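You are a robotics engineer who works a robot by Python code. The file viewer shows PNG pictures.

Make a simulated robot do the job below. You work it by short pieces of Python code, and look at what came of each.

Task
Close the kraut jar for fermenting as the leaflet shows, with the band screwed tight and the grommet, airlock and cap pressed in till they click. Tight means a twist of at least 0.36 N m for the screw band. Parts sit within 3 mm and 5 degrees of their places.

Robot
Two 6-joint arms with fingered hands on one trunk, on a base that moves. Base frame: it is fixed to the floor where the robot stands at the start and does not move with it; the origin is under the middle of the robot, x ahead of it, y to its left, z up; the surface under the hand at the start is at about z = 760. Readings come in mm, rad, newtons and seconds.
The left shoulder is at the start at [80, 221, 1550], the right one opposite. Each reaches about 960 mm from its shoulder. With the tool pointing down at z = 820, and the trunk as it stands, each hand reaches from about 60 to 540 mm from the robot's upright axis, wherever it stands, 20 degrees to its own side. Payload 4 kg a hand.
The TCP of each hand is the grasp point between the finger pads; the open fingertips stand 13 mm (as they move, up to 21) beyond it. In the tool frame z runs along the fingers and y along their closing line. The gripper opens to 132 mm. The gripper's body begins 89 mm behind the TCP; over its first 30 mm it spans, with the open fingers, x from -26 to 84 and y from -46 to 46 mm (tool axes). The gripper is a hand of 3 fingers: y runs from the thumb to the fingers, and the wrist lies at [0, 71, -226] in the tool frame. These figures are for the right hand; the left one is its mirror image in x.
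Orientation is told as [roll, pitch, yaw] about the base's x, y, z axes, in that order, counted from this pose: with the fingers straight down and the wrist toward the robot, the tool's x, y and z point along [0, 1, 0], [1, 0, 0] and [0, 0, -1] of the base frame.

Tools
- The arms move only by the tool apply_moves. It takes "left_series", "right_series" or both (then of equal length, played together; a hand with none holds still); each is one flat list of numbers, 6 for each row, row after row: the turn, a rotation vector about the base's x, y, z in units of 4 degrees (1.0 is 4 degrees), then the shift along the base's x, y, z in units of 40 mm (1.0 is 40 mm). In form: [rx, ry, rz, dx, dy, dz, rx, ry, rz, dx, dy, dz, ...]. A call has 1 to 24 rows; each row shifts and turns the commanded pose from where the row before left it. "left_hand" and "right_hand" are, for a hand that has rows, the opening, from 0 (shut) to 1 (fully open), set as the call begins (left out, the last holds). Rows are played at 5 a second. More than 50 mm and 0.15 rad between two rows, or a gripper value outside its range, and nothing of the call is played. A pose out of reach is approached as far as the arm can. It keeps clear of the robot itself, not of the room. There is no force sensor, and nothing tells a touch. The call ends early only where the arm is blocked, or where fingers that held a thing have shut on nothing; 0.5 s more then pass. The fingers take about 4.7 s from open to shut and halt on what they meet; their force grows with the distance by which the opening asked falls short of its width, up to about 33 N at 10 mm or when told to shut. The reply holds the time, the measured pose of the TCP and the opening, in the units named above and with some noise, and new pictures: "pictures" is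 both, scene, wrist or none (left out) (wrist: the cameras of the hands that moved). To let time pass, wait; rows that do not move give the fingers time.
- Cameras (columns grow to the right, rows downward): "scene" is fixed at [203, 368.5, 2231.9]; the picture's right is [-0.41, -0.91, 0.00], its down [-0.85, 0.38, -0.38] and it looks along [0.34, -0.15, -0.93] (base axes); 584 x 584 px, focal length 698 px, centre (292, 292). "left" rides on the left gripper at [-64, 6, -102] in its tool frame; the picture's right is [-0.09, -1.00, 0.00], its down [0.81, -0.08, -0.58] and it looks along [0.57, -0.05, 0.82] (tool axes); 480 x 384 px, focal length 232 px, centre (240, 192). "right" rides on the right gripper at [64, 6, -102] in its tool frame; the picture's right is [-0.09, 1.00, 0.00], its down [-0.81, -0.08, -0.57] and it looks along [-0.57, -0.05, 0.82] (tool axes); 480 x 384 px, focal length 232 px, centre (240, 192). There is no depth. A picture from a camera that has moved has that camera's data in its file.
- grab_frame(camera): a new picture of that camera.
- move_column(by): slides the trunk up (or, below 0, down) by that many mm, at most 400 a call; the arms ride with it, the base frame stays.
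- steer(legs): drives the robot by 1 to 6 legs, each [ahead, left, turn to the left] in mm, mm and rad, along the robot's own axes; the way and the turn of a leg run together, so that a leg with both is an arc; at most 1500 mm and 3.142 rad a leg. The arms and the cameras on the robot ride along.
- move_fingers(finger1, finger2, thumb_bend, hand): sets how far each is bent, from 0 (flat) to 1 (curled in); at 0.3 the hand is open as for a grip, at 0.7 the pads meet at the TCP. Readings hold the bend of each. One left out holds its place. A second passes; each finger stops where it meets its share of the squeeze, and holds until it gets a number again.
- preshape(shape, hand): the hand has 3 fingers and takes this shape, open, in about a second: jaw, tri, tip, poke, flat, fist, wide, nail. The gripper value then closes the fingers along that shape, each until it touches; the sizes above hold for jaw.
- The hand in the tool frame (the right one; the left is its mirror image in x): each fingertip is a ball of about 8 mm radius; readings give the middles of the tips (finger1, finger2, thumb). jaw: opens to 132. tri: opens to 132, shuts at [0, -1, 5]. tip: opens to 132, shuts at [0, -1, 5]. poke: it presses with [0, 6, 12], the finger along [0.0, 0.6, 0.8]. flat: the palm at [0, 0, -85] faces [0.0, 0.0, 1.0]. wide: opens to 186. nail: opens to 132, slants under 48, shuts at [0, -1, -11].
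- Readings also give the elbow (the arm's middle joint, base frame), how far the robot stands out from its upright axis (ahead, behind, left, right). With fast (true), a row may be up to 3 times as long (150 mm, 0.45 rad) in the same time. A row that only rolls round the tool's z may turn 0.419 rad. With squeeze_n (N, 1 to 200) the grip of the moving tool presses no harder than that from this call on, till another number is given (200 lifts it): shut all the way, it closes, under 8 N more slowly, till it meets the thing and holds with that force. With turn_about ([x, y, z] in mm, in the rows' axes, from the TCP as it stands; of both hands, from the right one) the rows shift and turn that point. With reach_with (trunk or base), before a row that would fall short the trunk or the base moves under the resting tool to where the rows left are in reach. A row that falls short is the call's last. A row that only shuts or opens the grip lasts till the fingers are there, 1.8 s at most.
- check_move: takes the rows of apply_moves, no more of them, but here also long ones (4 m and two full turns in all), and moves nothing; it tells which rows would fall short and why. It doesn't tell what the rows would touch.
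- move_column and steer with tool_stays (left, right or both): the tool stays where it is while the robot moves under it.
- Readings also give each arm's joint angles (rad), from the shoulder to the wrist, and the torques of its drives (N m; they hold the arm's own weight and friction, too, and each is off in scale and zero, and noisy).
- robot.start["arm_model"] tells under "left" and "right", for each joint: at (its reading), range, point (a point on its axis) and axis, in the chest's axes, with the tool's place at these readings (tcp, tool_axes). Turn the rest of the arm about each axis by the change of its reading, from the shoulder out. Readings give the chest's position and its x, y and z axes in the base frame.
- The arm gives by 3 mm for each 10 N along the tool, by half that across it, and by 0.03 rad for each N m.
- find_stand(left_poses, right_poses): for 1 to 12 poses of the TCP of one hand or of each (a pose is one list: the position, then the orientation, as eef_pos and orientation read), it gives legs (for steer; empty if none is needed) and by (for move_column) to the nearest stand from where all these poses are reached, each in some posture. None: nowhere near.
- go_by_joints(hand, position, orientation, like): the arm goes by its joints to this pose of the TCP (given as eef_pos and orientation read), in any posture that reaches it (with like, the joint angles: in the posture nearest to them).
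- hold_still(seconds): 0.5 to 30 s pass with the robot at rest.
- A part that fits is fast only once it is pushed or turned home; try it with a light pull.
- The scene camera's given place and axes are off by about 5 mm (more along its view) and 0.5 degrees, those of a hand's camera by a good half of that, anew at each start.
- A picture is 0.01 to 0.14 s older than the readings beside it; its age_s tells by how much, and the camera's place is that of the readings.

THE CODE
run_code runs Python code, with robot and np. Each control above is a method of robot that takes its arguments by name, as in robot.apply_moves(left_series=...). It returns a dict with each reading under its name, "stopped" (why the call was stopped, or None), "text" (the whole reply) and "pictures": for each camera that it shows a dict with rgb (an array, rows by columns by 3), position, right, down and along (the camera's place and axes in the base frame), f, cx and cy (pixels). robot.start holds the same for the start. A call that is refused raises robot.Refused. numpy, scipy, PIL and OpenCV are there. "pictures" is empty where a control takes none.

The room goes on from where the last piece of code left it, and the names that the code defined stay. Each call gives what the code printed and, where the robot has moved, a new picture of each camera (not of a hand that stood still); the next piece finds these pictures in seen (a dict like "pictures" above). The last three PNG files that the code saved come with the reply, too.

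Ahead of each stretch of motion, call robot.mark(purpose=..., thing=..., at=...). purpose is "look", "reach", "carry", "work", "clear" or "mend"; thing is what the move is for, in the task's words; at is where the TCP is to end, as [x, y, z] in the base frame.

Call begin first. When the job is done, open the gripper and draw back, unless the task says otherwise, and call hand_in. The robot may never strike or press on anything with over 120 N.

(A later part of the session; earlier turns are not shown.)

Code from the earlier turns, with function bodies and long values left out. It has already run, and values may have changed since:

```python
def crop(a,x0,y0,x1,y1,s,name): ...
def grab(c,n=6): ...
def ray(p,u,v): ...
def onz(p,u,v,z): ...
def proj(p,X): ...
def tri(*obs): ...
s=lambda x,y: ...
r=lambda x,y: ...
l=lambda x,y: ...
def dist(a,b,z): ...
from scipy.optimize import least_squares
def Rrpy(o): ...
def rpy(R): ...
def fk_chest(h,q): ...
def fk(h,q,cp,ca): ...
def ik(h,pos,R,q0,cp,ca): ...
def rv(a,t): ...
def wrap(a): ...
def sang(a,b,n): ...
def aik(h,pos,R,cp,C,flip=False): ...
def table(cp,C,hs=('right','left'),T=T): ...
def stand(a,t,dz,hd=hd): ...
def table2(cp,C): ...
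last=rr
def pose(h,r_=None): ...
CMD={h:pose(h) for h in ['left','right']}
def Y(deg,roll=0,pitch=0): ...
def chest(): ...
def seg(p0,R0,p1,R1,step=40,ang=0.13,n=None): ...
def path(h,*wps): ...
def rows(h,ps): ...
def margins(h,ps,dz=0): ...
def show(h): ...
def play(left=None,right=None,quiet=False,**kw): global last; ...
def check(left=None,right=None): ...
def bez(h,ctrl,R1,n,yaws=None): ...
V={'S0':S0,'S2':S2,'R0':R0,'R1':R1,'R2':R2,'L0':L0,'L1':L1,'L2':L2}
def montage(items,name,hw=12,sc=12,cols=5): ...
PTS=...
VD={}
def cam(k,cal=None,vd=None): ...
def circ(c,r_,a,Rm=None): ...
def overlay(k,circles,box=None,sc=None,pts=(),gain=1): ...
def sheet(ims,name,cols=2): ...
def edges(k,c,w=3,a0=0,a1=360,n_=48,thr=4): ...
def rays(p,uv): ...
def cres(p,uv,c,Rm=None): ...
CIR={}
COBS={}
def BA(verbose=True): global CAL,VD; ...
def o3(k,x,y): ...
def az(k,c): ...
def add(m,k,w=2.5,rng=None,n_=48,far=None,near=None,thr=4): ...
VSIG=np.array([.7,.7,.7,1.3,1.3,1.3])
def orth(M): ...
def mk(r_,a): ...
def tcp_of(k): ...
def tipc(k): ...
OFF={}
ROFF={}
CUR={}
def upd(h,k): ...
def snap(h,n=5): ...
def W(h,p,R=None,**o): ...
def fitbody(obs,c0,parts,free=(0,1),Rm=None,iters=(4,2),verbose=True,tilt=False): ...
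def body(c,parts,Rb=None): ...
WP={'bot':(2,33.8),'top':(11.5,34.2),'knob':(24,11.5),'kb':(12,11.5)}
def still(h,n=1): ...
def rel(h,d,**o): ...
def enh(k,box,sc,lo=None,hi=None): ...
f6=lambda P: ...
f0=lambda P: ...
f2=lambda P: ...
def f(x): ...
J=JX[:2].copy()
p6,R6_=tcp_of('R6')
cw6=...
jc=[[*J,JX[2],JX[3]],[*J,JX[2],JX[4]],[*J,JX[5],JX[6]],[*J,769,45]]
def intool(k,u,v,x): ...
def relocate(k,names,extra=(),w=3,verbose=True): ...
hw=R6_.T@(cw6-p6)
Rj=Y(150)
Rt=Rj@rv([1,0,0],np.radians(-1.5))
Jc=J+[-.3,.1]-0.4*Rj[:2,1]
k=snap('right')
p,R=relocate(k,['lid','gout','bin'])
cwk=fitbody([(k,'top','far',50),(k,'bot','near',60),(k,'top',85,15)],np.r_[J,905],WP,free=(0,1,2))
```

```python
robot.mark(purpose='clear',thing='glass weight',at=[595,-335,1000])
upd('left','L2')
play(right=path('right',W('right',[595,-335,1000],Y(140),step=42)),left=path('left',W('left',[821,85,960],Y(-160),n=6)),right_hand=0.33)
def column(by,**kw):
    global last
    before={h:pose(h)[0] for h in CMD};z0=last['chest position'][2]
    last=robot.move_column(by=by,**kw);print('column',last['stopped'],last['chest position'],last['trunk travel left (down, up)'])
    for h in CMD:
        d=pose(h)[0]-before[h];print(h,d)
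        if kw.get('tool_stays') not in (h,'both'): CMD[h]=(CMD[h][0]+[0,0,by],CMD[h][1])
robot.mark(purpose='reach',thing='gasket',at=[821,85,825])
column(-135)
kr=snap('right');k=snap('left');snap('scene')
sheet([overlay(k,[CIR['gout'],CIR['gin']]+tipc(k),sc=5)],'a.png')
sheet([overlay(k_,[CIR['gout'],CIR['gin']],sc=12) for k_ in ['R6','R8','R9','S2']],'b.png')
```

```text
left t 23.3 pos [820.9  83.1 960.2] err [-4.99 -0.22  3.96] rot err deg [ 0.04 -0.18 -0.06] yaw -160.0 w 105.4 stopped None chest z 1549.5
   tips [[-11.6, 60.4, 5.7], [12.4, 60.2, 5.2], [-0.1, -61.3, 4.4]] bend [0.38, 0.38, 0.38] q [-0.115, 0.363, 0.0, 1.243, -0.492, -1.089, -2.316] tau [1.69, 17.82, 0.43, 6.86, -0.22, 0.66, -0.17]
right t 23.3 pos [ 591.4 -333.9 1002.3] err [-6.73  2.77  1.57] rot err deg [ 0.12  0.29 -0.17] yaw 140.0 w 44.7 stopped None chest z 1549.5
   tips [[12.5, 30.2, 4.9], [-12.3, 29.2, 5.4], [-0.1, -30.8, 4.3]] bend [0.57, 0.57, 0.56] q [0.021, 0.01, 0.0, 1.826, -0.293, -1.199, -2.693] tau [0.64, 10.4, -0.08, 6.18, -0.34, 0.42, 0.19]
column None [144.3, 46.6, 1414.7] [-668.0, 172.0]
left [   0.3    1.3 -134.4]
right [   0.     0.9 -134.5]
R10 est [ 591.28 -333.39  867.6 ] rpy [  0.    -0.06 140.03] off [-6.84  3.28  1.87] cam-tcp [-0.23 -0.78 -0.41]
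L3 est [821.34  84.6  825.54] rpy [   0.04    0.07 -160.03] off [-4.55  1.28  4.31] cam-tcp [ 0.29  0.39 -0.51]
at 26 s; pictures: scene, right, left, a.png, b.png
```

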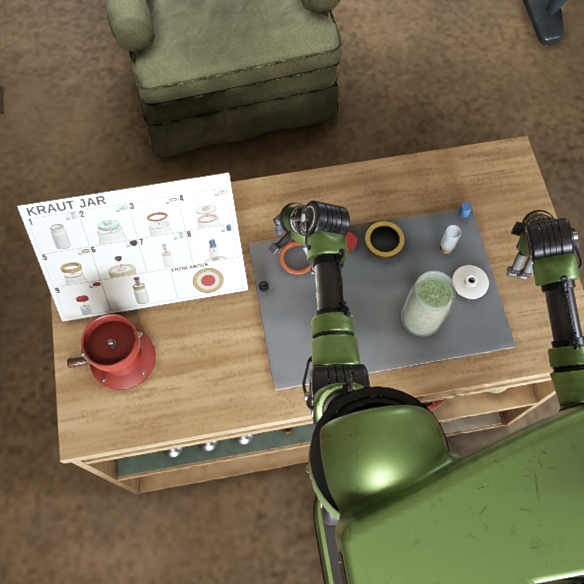

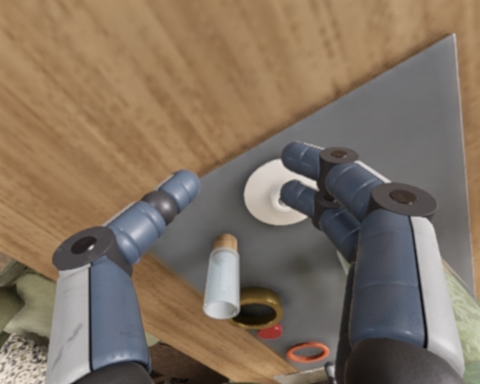

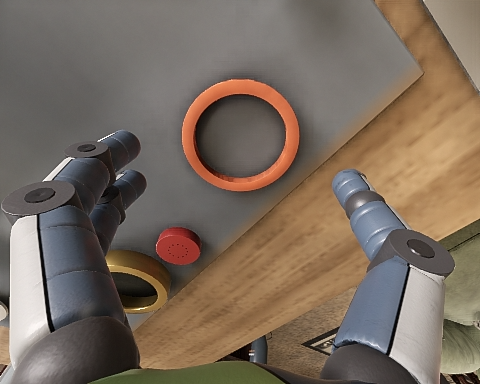

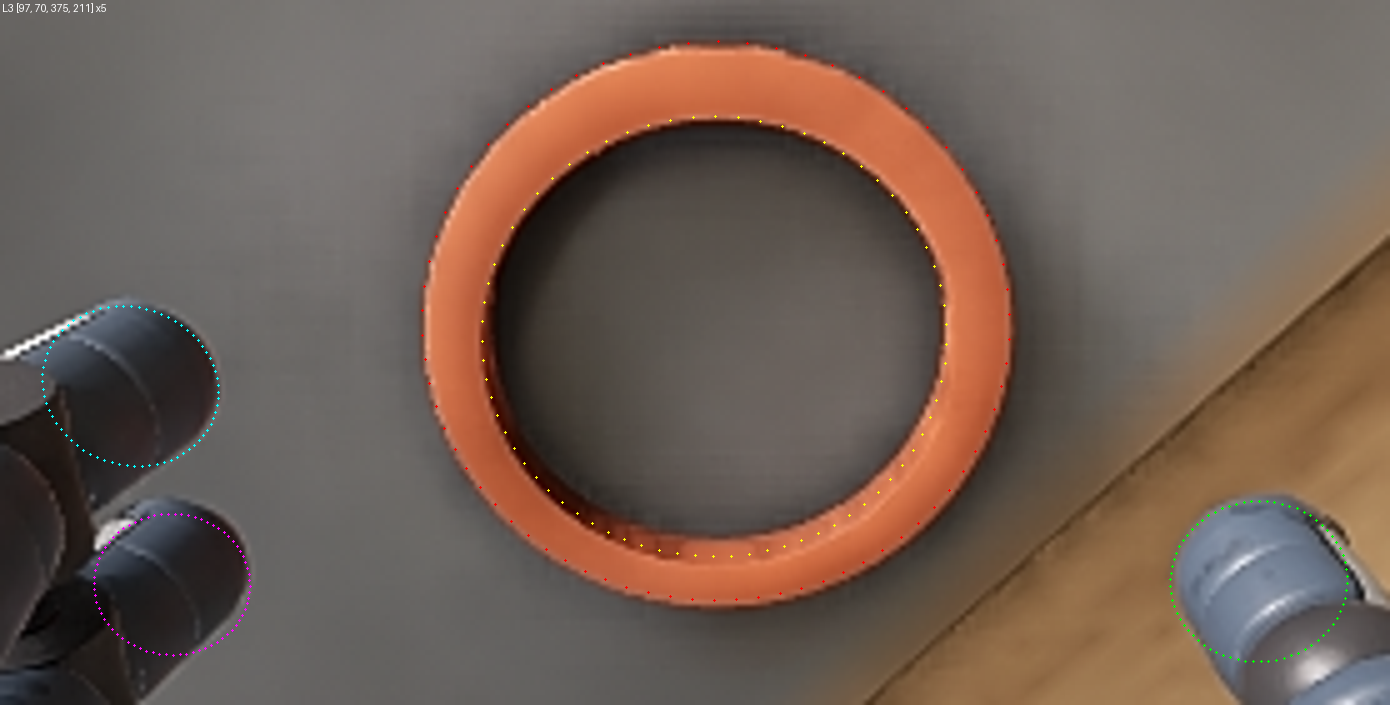

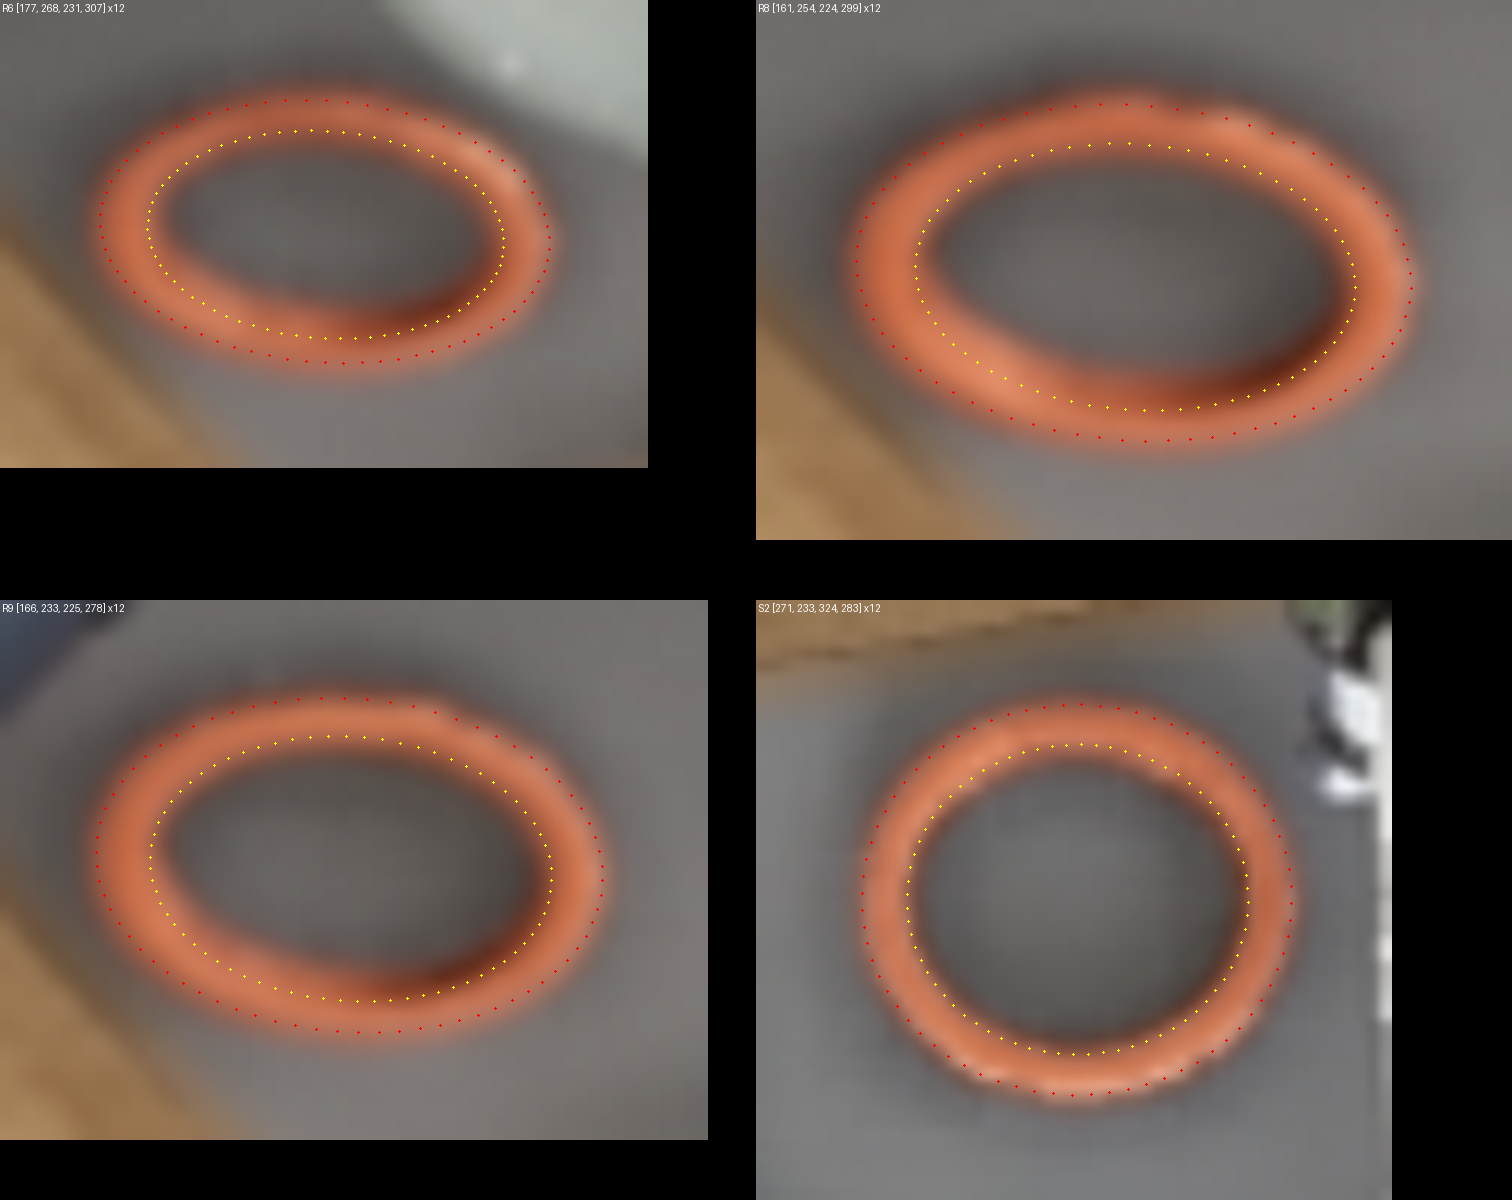

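```python
add('gout','L3',2);add('cap','L3',2,far=90,n_=20);PTS['C'].append(('L3',423.3,72.0));PTS['A'].append(('R10',455.3,33.0))
for k_ in ['R7','R8','R9']: add('lid',k_,2);add('gout',k_,2)
add('bin','R9',2);add('bin','R7',2);add('gout','R10',2)
del COBS['gin']
BA()
montage([('L3',423,72),('R10',455,33),('R3',236,21)],'b.png')
p,R=tcp_of('L3');OFF['left']=p-CMD['left'][0];print(p,np.degrees(rpy(R)))
```

```text
S [-0.79 -2.32 -0.67 -0.54 -2.54 -6.73] +- [3.37 3.24 2.53 2.04 2.11 1.26]
R [-0.95 -3.01 -1.79  3.8   4.96  0.67] +- [0.47 1.14 1.47 1.42 1.31 1.14]
L [-0.02 -0.31 -3.2   1.62 -0.07 -0.57] +- [0.63 1.18 1.5  2.02 1.83 1.47]
A [ 435.21 -270.23  766.72] [[0.0, 0.5], [-0.0, 0.0], [0.0, -0.2], [-0.1, 0.1], [-0.1, -0.1], [0.1, 0.1]]
D [557.65 254.01 767.75] [[0.1, -0.2], [0.3, 0.0], [-0.3, 0.1], [0.1, -0.1]]
C [905.77 173.51 767.9 ] [[-0.3, 0.3], [0.1, -0.0], [0.8, 0.1], [0.1, -0.2], [-0.2, -0.2], [0.1, 1.3]]
E [986.34 175.22 759.34] [[-0.1, 0.3], [-0.2, -0.1], [-0.2, -0.0]]
F [ 906.95 -583.24  758.55] [[-0.0, -0.0], [-0.0, -0.0]]
lidhole [ 609.5  -249.72  785.73] [[0.0, 0.0], [0.0, -0.0]]
floattop [ 773.77 -324.07  800.39] [[0.0, 0.2], [-0.0, 0.1], [0.0, -0.1], [0.1, 0.0]]
grom [783.82 184.63 781.96] [[-0.2, 0.1], [0.1, -0.1], [0.0, 0.3]]
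captop [813.77 -39.04 777.5 ] [[-0.0, 0.1], [0.0, 0.0]]
lid [ 609.48 -250.71  775.15   41.52] +- [0.31 0.3  1.82 0.08] [('S0', 0.08), ('R0', 0.07), ('R1', 0.11), ('R3', 0.3), ('R6', 0.13), ('R4', 0.32), ('R7', 0.12), ('R8', 0.11), ('R9', 0.12)]
gout [821.4   85.19 774.29  41.34] +- [0.4  0.41 1.84 0.09] [('S2', 0.12), ('L1', 0.07), ('L2', 0.08), ('R6', 0.36), ('L3', 0.17), ('R7', 0.23), ('R8', 0.25), ('R9', 0.14), ('R10', 0.36)]
bin [ 779.99 -116.57  786.73   34.07] +- [0.38 0.34 1.82 0.09] [('S0', 0.09), ('L2', 0.29), ('R2', 0.25), ('R3', 0.68), ('R9', 0.1), ('R7', 0.1)]
wtop [ 494.99 -228.91  779.29   34.18] +- [0.39 0.37 1.91 0.26] [('S0', 0.32), ('R0', 0.12), ('R1', 0.06), ('R2', 0.09)]
wbot [ 494.25 -228.84  769.6    33.37] +- [0.38 0.38 1.95 0.27] [('S0', 0.15), ('R0', 0.13), ('R1', 0.09), ('R2', 0.15)]
float [ 773.31 -324.71  800.77   11.48] +- [0.46 0.39 1.85 0.11] [('S0', 0.06), ('R0', 0.07), ('R1', 0.09), ('L2', 0.13), ('R3', 0.23), ('R6', 0.05)]
cap [813.66 -39.52 777.82  21.03] +- [0.38 0.4  1.83 0.14] [('S0', 0.11), ('L2', 0.13), ('R2', 0.12), ('R3', 0.12), ('L3', 0.09)]
[821.24  84.83 824.7 ] [   0.04    0.04 -160.05]
at 26 s; pictures: b.png
```

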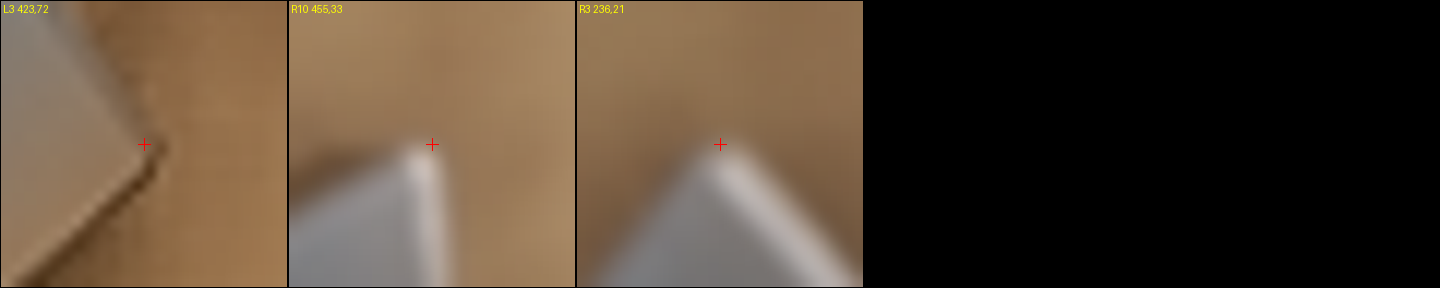

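```python
PTS['C'][-1]=('L3',423.3,73.0)
Rl=Y(-160);g=np.array([821.4,85.2,780])-0.5*Rl[:,1]
robot.mark(purpose='reach',thing='gasket',at=list(g))
p=path('left',W('left',g+[0,0,10],None,n=2),W('left',g,None,n=2));print(margins('left',p))
play(left=p,left_hand=0.73)
k=snap('left');p,R=relocate(k,['gout','cap'])
sheet([overlay(k,[CIR['gout'],CIR['gin']]+tipc(k),sc=5)],'a.png')
```

```text
[0.73 0.72 0.7  0.68]
left t 26.6 pos [821.7  86.3 782.6] err [-4.83  2.44  6.06] rot err deg [-0.28  0.19 -0.12] yaw -160.1 w 94.1 stopped None chest z 1414.7
   tips [[-12.1, 55.3, 4.6], [11.3, 55.6, 5.2], [-0.1, -57.1, 3.5]] bend [0.41, 0.41, 0.41] q [-0.11, 0.389, 0.0, 1.079, -0.522, -0.969, -2.248] tau [1.71, 16.84, 0.45, 5.73, -0.02, 0.61, -0.1]
L4 est [821.64  85.64 782.15] rpy [   0.19   -0.37 -160.09] off [-4.88  1.78  5.61] cam-tcp [-0.11 -1.32 -0.91]
reloc L4 [ 0.55 -0.41 -0.3  -0.13  0.07 -0.67] tcp [821.88  85.67 781.7 ] [   0.21   -0.42 -160.06] reading [-0.18  0.63  0.9 ] [0.17, 0.14]
at 27 s; pictures: scene, left, a.png
```

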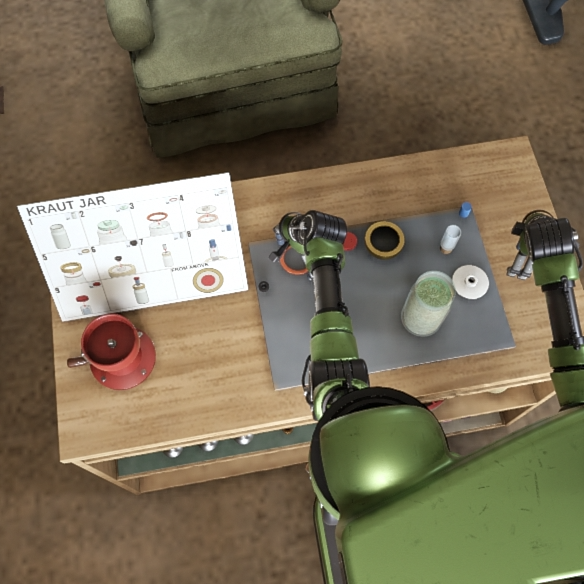

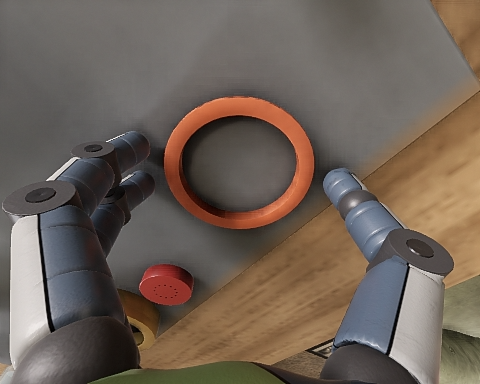

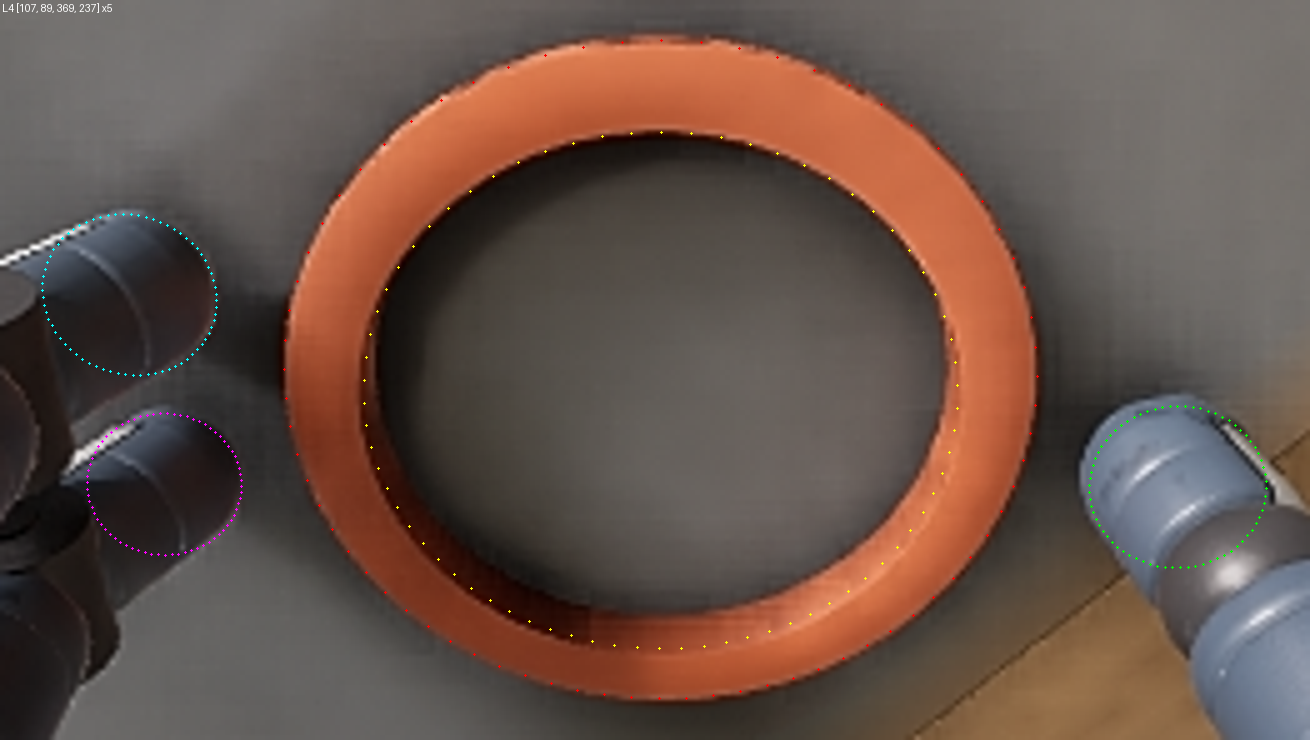

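```python
play(left=rel('left',[0,0,-1.8],n=1)+[(CMD['left'][0]+[0,0,-1.8],CMD['left'][1])]*4,left_hand=0.4,squeeze_n=9)
k=snap('left');p,R=relocate(k,['gout','cap'])
sheet([overlay(k,[CIR['gout'],CIR['gin']]+tipc(k),sc=5)],'a.png')
```

```text
left t 27.8 pos [821.8  84.2 783.3] err [-4.73  0.34  8.56] rot err deg [-0.38  0.15 -0.12] yaw -160.1 w 73.4 stopped None chest z 1415.5
   tips [[-11.5, 46.0, 4.7], [12.1, 44.2, 5.2], [-0.3, -44.8, 4.3]] bend [0.47, 0.48, 0.48] q [-0.11, 0.393, 0.0, 1.073, -0.518, -0.965, -2.248] tau [1.53, 13.38, 0.36, 3.63, 0.2, 0.38, -0.14]
L5 est [822.1   84.92 783.27] rpy [   0.31   -0.37 -160.14] off [-4.43  1.06  8.53] cam-tcp [ 0.59  1.43 -0.06]
reloc L5 [-0.29 -0.06  1.36  0.36  0.69 -1.5 ] tcp [822.48  84.9  782.07] [   0.31   -0.41 -160.1 ] reading [-0.68 -0.7   1.23] [0.35, 0.15]
at 28 s; pictures: scene, left, a.png
```

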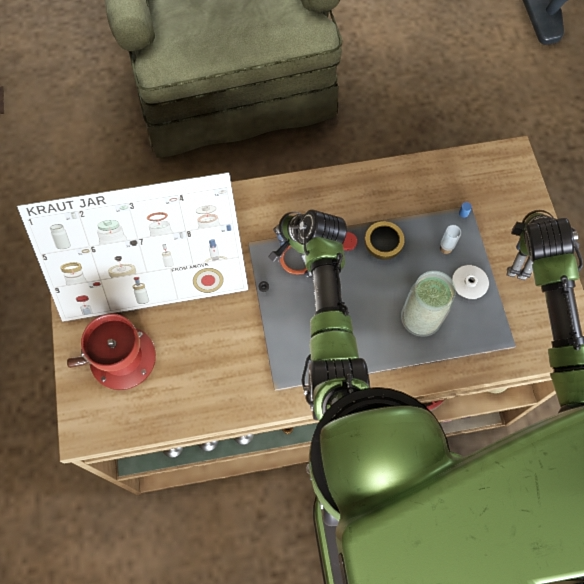

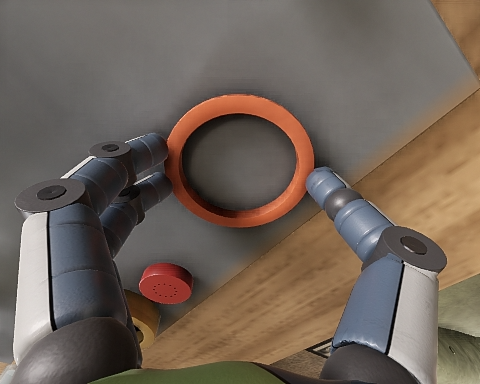

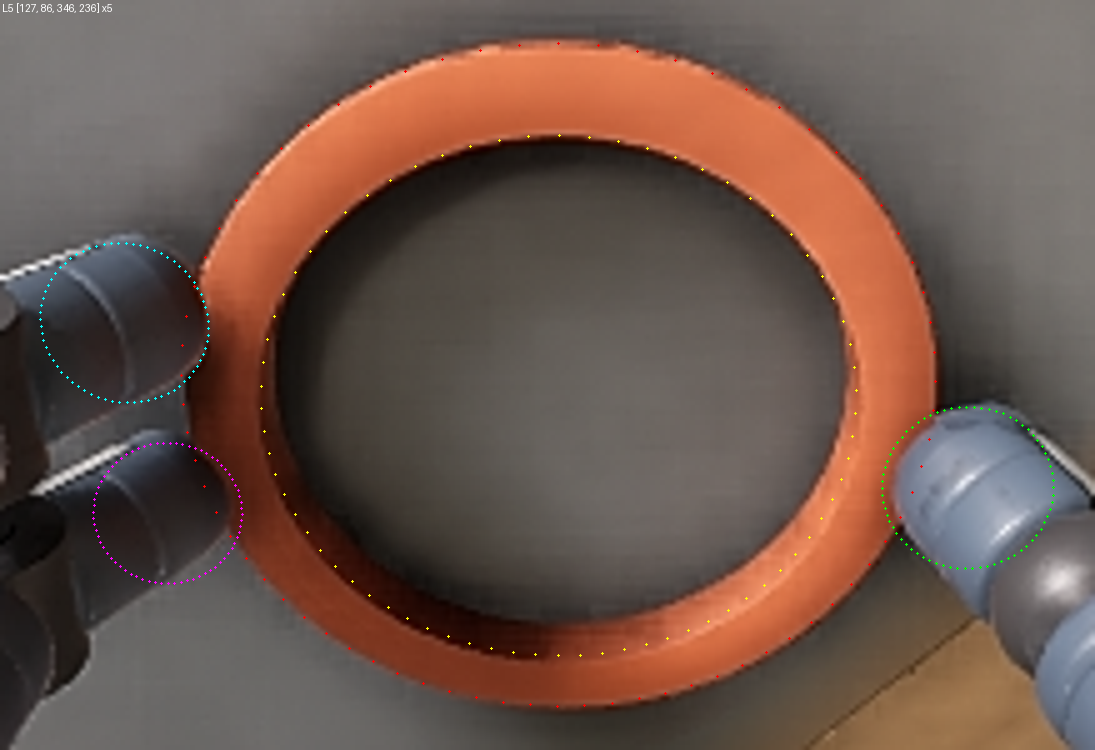

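```python
robot.mark(purpose='carry',thing='gasket',at=[580,-110,945])
play(left=rel('left',[0,0,30],n=4))
k=snap('left');p,R=relocate(k,['cap'])
GP={'out':(0,41.35),'int':(1.4,32.7),'inb':(-6.3,32.7)}
cg,Rg=fitbody([(k,'out','far',55),(k,'out','near',60),(k,'int','near',60),(k,'inb','far',50)],p+R@[0,0,8],GP,free=(0,1,2),tilt=True)
print(R.T@(cg-p))
sheet([overlay(k,body(cg,GP,Rg)+tipc(k),sc=5)],'a.png')
```

```text
left t 29.3 pos [822.  85. 809.] err [-4.53  1.14  4.26] rot err deg [-0.24  0.08 -0.12] yaw -160.1 w 72.7 stopped None chest z 1416.0
   tips [[-11.2, 45.0, 5.1], [11.7, 44.3, 4.9], [-0.3, -44.8, 4.3]] bend [0.48, 0.48, 0.48] q [-0.112, 0.372, 0.0, 1.183, -0.496, -1.045, -2.297] tau [2.06, 18.08, 0.42, 6.85, -0.14, 0.55, -0.19]
L6 est [822.22  85.15 809.3 ] rpy [   0.23   -0.27 -160.06] off [-4.31  1.29  4.56] cam-tcp [0.44 0.31 0.6 ]
reloc L6 [-0.6  -0.48  0.1   0.38 -0.46  0.2 ] tcp [821.69  85.36 809.23] [   0.28   -0.34 -160.06] reading [ 0.31 -0.36 -0.23] [0.1]
fit [821.27  85.82 798.72] axis [-0.74  2.28] [('L6', 'out', 18, -0.13, 0.14), ('L6', 'out', 20, 0.4, 0.4), ('L6', 'int', 20, -0.35, 0.35), ('L6', 'inb', 16, 0.11, 0.15)]
[-0.62  0.17 10.5 ]
at 29 s; pictures: scene, left, a.png
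```

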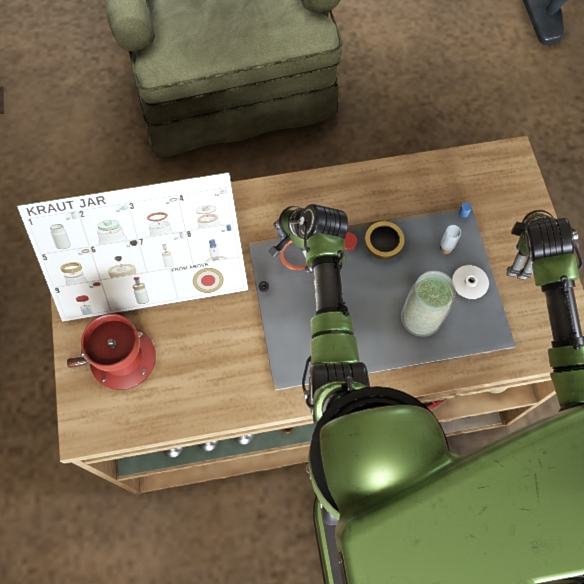

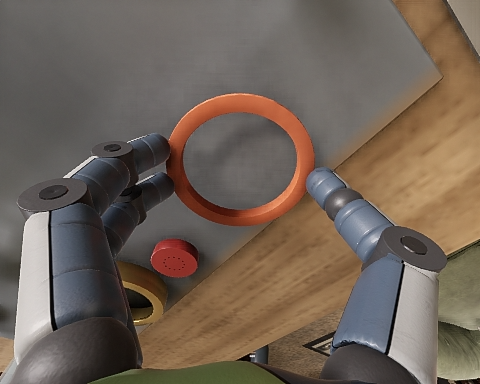

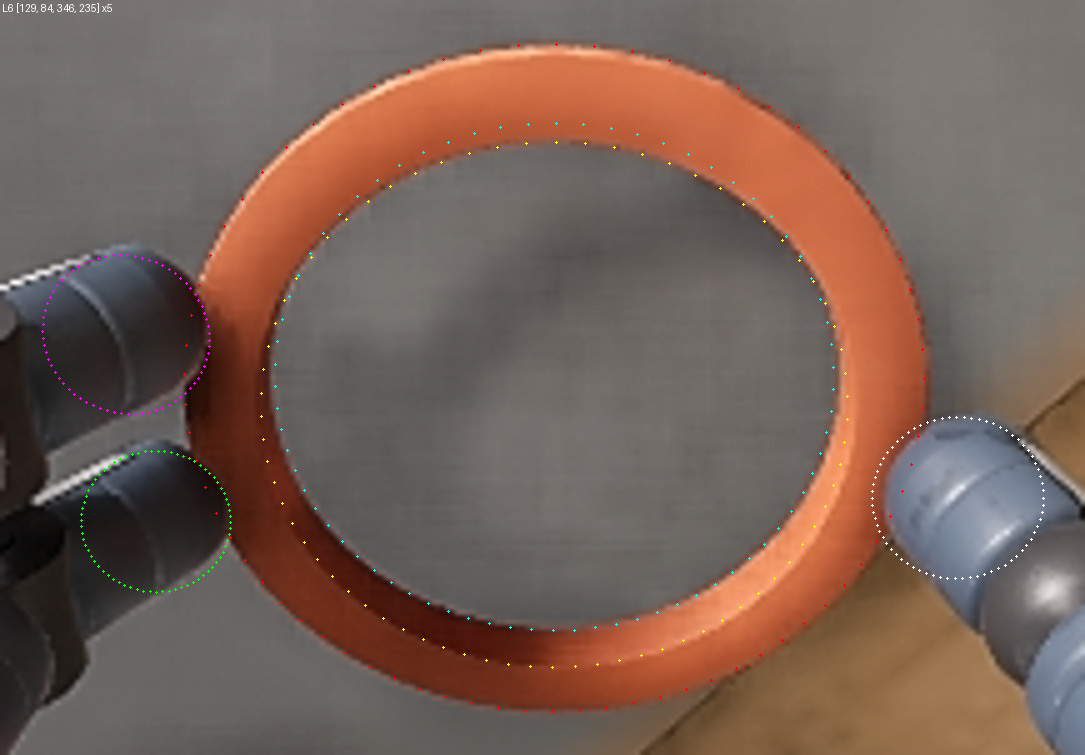

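```python
def gfit(k,c0=None,Rm=None,verbose=True):
    p,R=tcp_of(k)
    cg,Rg=fitbody([(k,'out','far',55),(k,'out','near',60),(k,'int','near',60),(k,'inb','far',50)],p+R@[0,0,9] if c0 is None else c0,GP,free=(0,1,2),tilt=True,Rm=Rm,iters=(3,1.5),verbose=verbose)
    print(k,'in tool',R.T@(cg-p),np.degrees(R.T@Rg[:,2])[:2]);return cg,Rg
for k_ in ['L3']: gfit(k_,CIR['gout'][:3])
for k_ in ['L4','L5','L6']: gfit(k_)
sheet([overlay(k_,[],box=[120,85,360,235],sc=4) for k_ in ['L4','L5','L6']],'a.png',1)
pth=bez('left',[[800,70,930],[700,-20,985],[585,-111,965]],Y(-165),14);print(margins('left',pth));check(left=pth)
```

```text
fit [821.5   85.02 772.38] axis [-1.24  2.49] [('L3', 'out', 18, -0.11, 0.2), ('L3', 'out', 20, 0.24, 0.24), ('L3', 'int', 20, -0.34, 0.34), ('L3', 'inb', 16, 0.05, 0.11)]
L3 in tool [-0.13 -0.28 52.32] [-2.73  0.28]
fit [821.39  84.96 772.56] axis [-0.98  2.3 ] [('L4', 'out', 18, -0.21, 0.21), ('L4', 'out', 19, 0.28, 0.29), ('L4', 'int', 20, -0.37, 0.37), ('L4', 'inb', 16, 0.32, 0.41)]
L4 in tool [0.46 0.63 9.15] [-2.28  0.56]
fit [821.58  84.97 772.54] axis [-1.19  2.04] [('L5', 'out', 18, -0.23, 0.23), ('L5', 'out', 19, 0.29, 0.29), ('L5', 'int', 20, -0.32, 0.32), ('L5', 'inb', 16, 0.29, 0.3)]
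L5 in tool [-0.43  0.76  9.53] [-2.01  0.83]
fit [821.25  85.83 798.76] axis [-0.79  2.21] [('L6', 'out', 17, -0.14, 0.16), ('L6', 'out', 20, 0.38, 0.38), ('L6', 'int', 19, -0.33, 0.33), ('L6', 'inb', 16, 0.1, 0.12)]
L6 in tool [-0.64  0.19 10.46] [-2.07  0.33]
[0.69 0.66 0.64 0.63 0.62 0.58 0.53 0.47 0.43 0.38 0.34 0.31 0.28 0.25]
every row is in reach
left fingertips at the last pose, as now bent (base frame): [[533.0, -110.0, 964.0], [541.0, -133.0, 964.0], [624.0, -98.0, 965.0]]
at 29 s; pictures: scene, a.png
```

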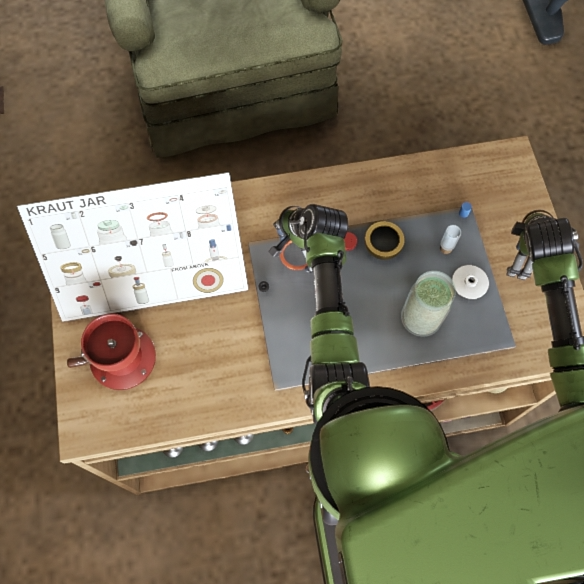

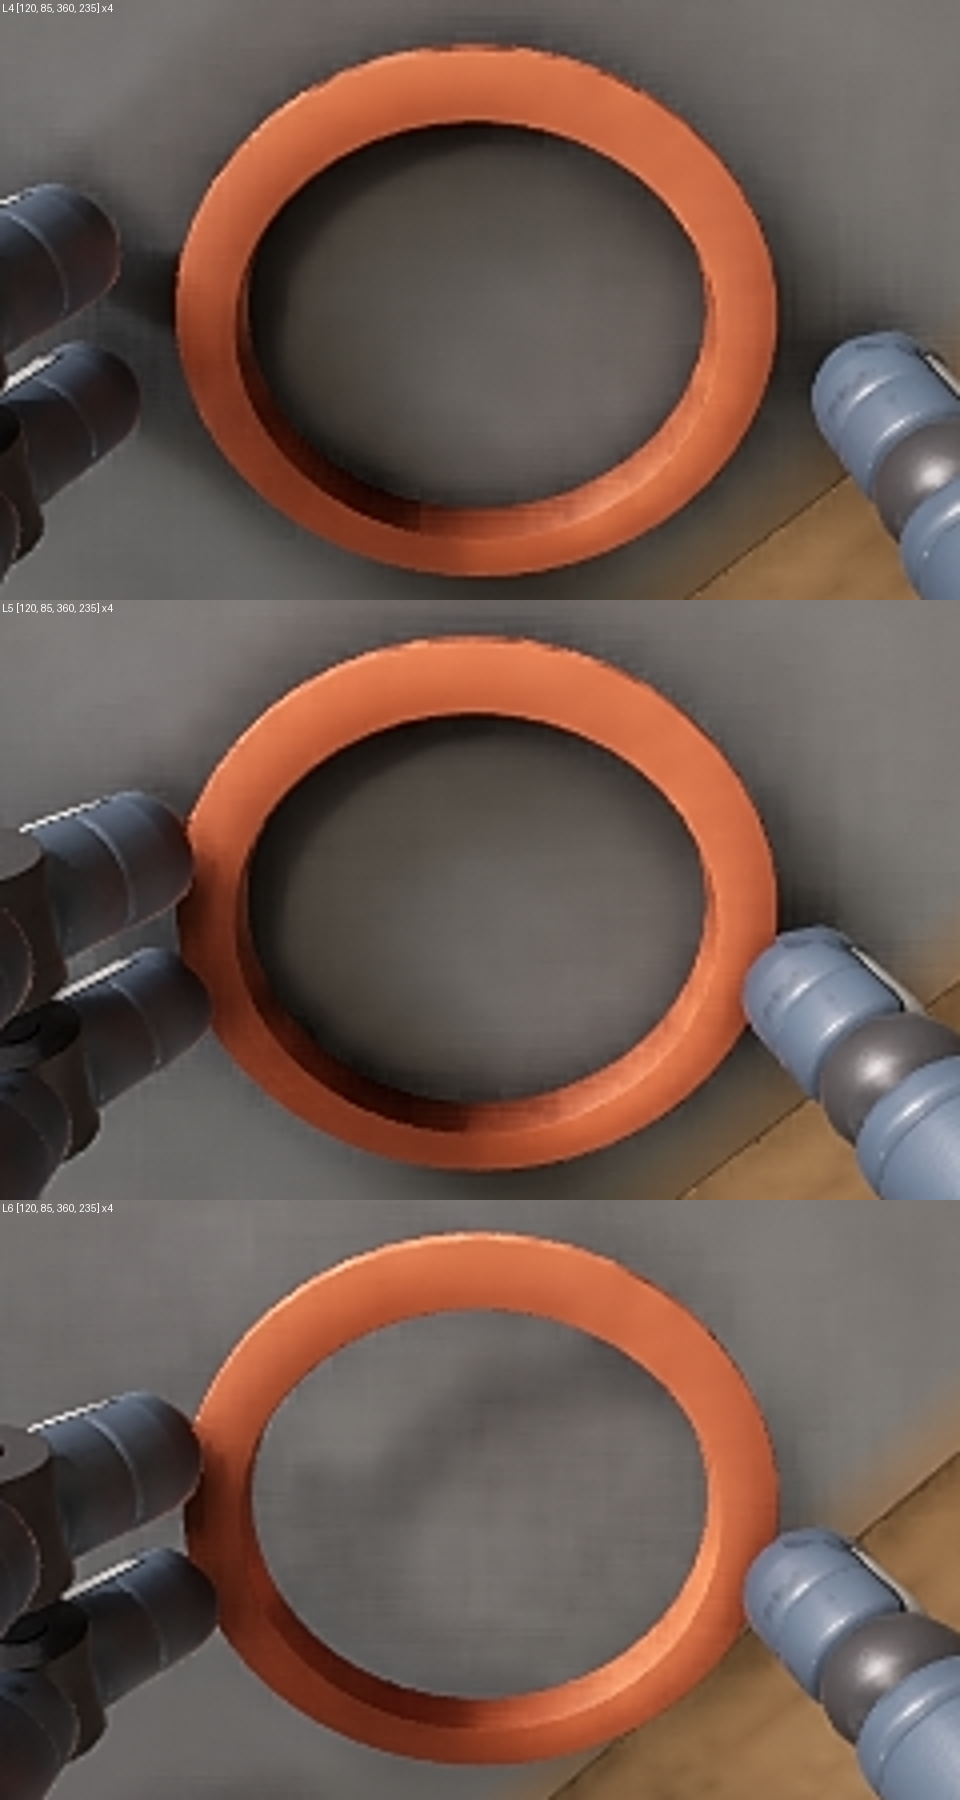

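```python
last=robot.hold_still(seconds=1.5);show('left')
k=snap('left');gfit(k)
```

```text
left t 30.8 pos [822.1  85.  808.9] err [-4.43  1.14  4.16] rot err deg [-0.3   0.24 -0.  ] yaw -160.0 w 72.7 stopped None chest z 1416.0
   tips [[-11.2, 45.0, 5.1], [11.7, 44.3, 4.9], [-0.3, -44.8, 4.3]] bend [0.48, 0.48, 0.48] q [-0.112, 0.372, 0.0, 1.183, -0.494, -1.045, -2.297] tau [1.68, 17.42, 0.49, 6.98, -0.21, 0.61, -0.15]
L7 est [822.32  85.2  809.15] rpy [   0.24   -0.37 -159.99] off [-4.21  1.34  4.41] cam-tcp [0.43 0.4  0.5 ]
fit [822.08  85.79 798.8 ] axis [-0.86  2.32] [('L7', 'out', 17, -0.13, 0.14), ('L7', 'out', 20, 0.36, 0.38), ('L7', 'int', 19, -0.35, 0.35), ('L7', 'inb', 16, 0.12, 0.13)]
L7 in tool [-0.57  0.23 10.6 ] [-2.18  0.35]
at 31 s; pictures: scene
```

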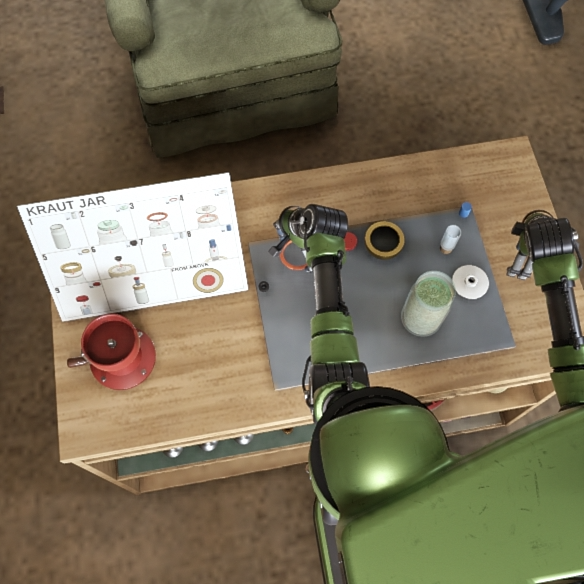

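```python
def ease(h,ctrl,R1,n):
    ps=bez(h,ctrl,R1,200);out=[]
    for i in range(1,n+1):
        s_=i/n;s_=.5*s_+.5*(3*s_*s_-2*s_**3);out.append(ps[max(0,int(round(s_*200))-1)])
    return out
hg=np.array([-.6,.2,8.9]);Rl=Y(-167)
e=W('left',np.r_[580.3,-109.7,953]-Rl@hg,Rl)
pth=ease('left',[[800,70,930],[690,-30,985],e[0]],e[1],13)
print([np.round(x[0]).tolist() for x in pth[-5:]])
play(left=pth)
k=snap('left');cg,Rg=gfit(k)
J=np.array([580.3,-109.7]);jc=[[*J,935,40.7],[*J,935,37.6],[*J,905,37]]
sheet([overlay(k,jc+body(cwk,WP)[1:3]+[CIR['lid']],box=[100,30,400,330],sc=4)],'a.png')
```

```text
[[668.0, -45.0, 962.0], [643.0, -65.0, 964.0], [620.0, -84.0, 964.0], [599.0, -100.0, 961.0], [585.0, -112.0, 957.0]]
left t 34.2 pos [ 579.6 -111.   963.1] err [-5.24  0.58  5.61] rot err deg [0.13 0.18 0.19] yaw -166.8 w 72.7 stopped None chest z 1415.8
   tips [[-11.2, 45.0, 5.1], [11.7, 44.3, 4.9], [-0.3, -44.8, 4.3]] bend [0.48, 0.48, 0.48] q [-0.757, 0.225, 0.0, 1.848, -0.67, -1.758, -2.149] tau [2.01, 13.74, 0.52, 6.33, -0.25, 0.59, -0.18]
L8 est [ 579.55 -111.11  963.24] rpy [  -0.52    0.13 -166.83] off [-5.29  0.47  5.75] cam-tcp [-0.11 -0.21  0.28]
fit [ 579.5  -110.79  951.86] axis [-0.65  2.6 ] [('L8', 'out', 18, -0.13, 0.2), ('L8', 'out', 18, 0.28, 0.31), ('L8', 'int', 19, -0.3, 0.3), ('L8', 'inb', 14, 0.1, 0.12)]
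L8 in tool [-0.3  -0.08 11.52] [-3.26 -0.1 ]
at 34 s; pictures: scene, left, a.png
```

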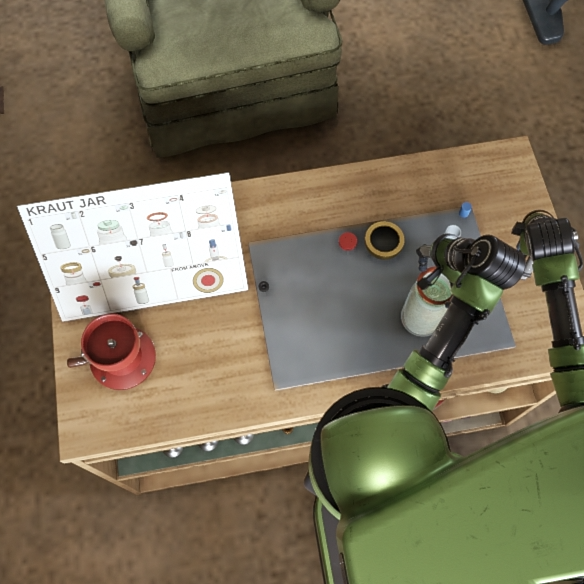

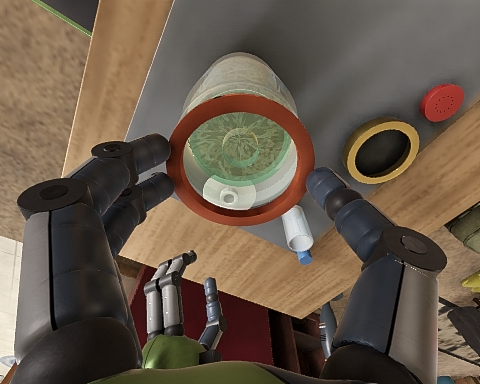

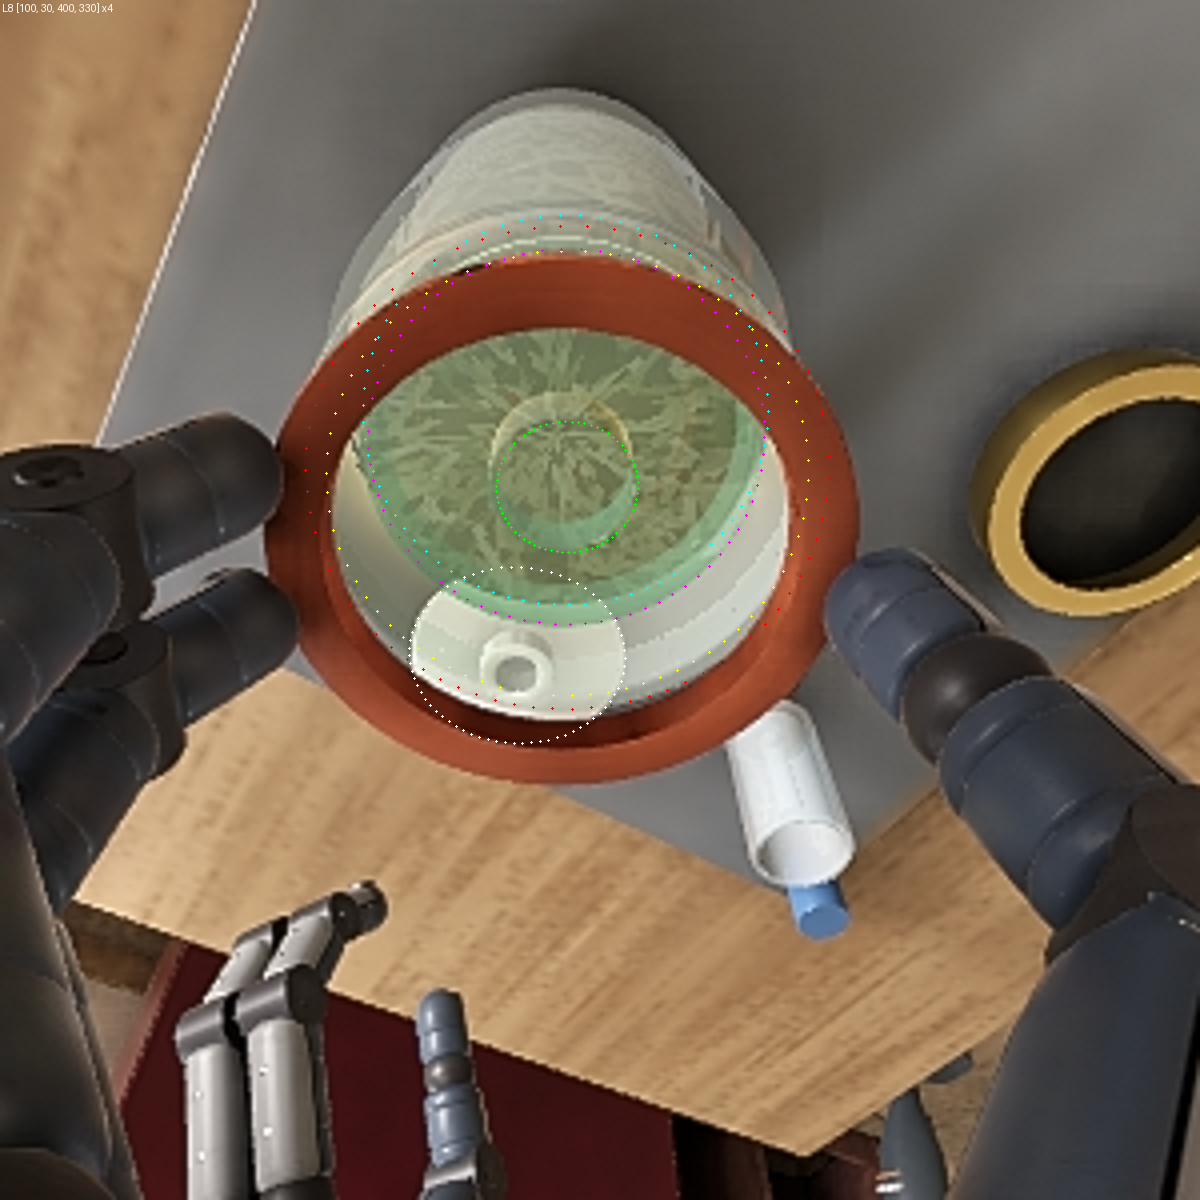

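```python
wt=body(cwk,WP)
p,R=relocate(k,['cap','bin','float','lid',(wt[1],70)])
cg,Rg=gfit(k)
cw3=fitbody([(k,'top','far',75),(k,'knob','far',60),(k,'kb','near',60)],cwk,WP)
sheet([overlay(k,jc+wt[1:4]+body(cg,GP,Rg),box=[155,60,325,235],sc=7)],'a.png')
```

```text
reloc L8 [ 1.05 -0.89  1.85 -2.82 -2.39 -1.46] tcp [ 580.41 -111.55  961.53] [  -0.4    -0.   -166.89] reading [-0.81  0.55  1.57] [0.18, 0.29, 0.39, 0.2, 0.18]
fit [ 580.41 -111.15  950.15] axis [-0.52  2.64] [('L8', 'out', 18, -0.14, 0.22), ('L8', 'out', 19, 0.28, 0.35), ('L8', 'int', 19, -0.48, 0.48), ('L8', 'inb', 13, 0.13, 0.17)]
L8 in tool [-0.31 -0.09 11.38] [-3.09 -0.09]
fit [ 579.68 -109.4   905.23] axis [0. 0.] [('L8', 'top', 23, -0.38, 0.43), ('L8', 'knob', 19, 0.15, 0.29), ('L8', 'kb', 18, -0.24, 0.3)]
at 34 s; pictures: a.png
```

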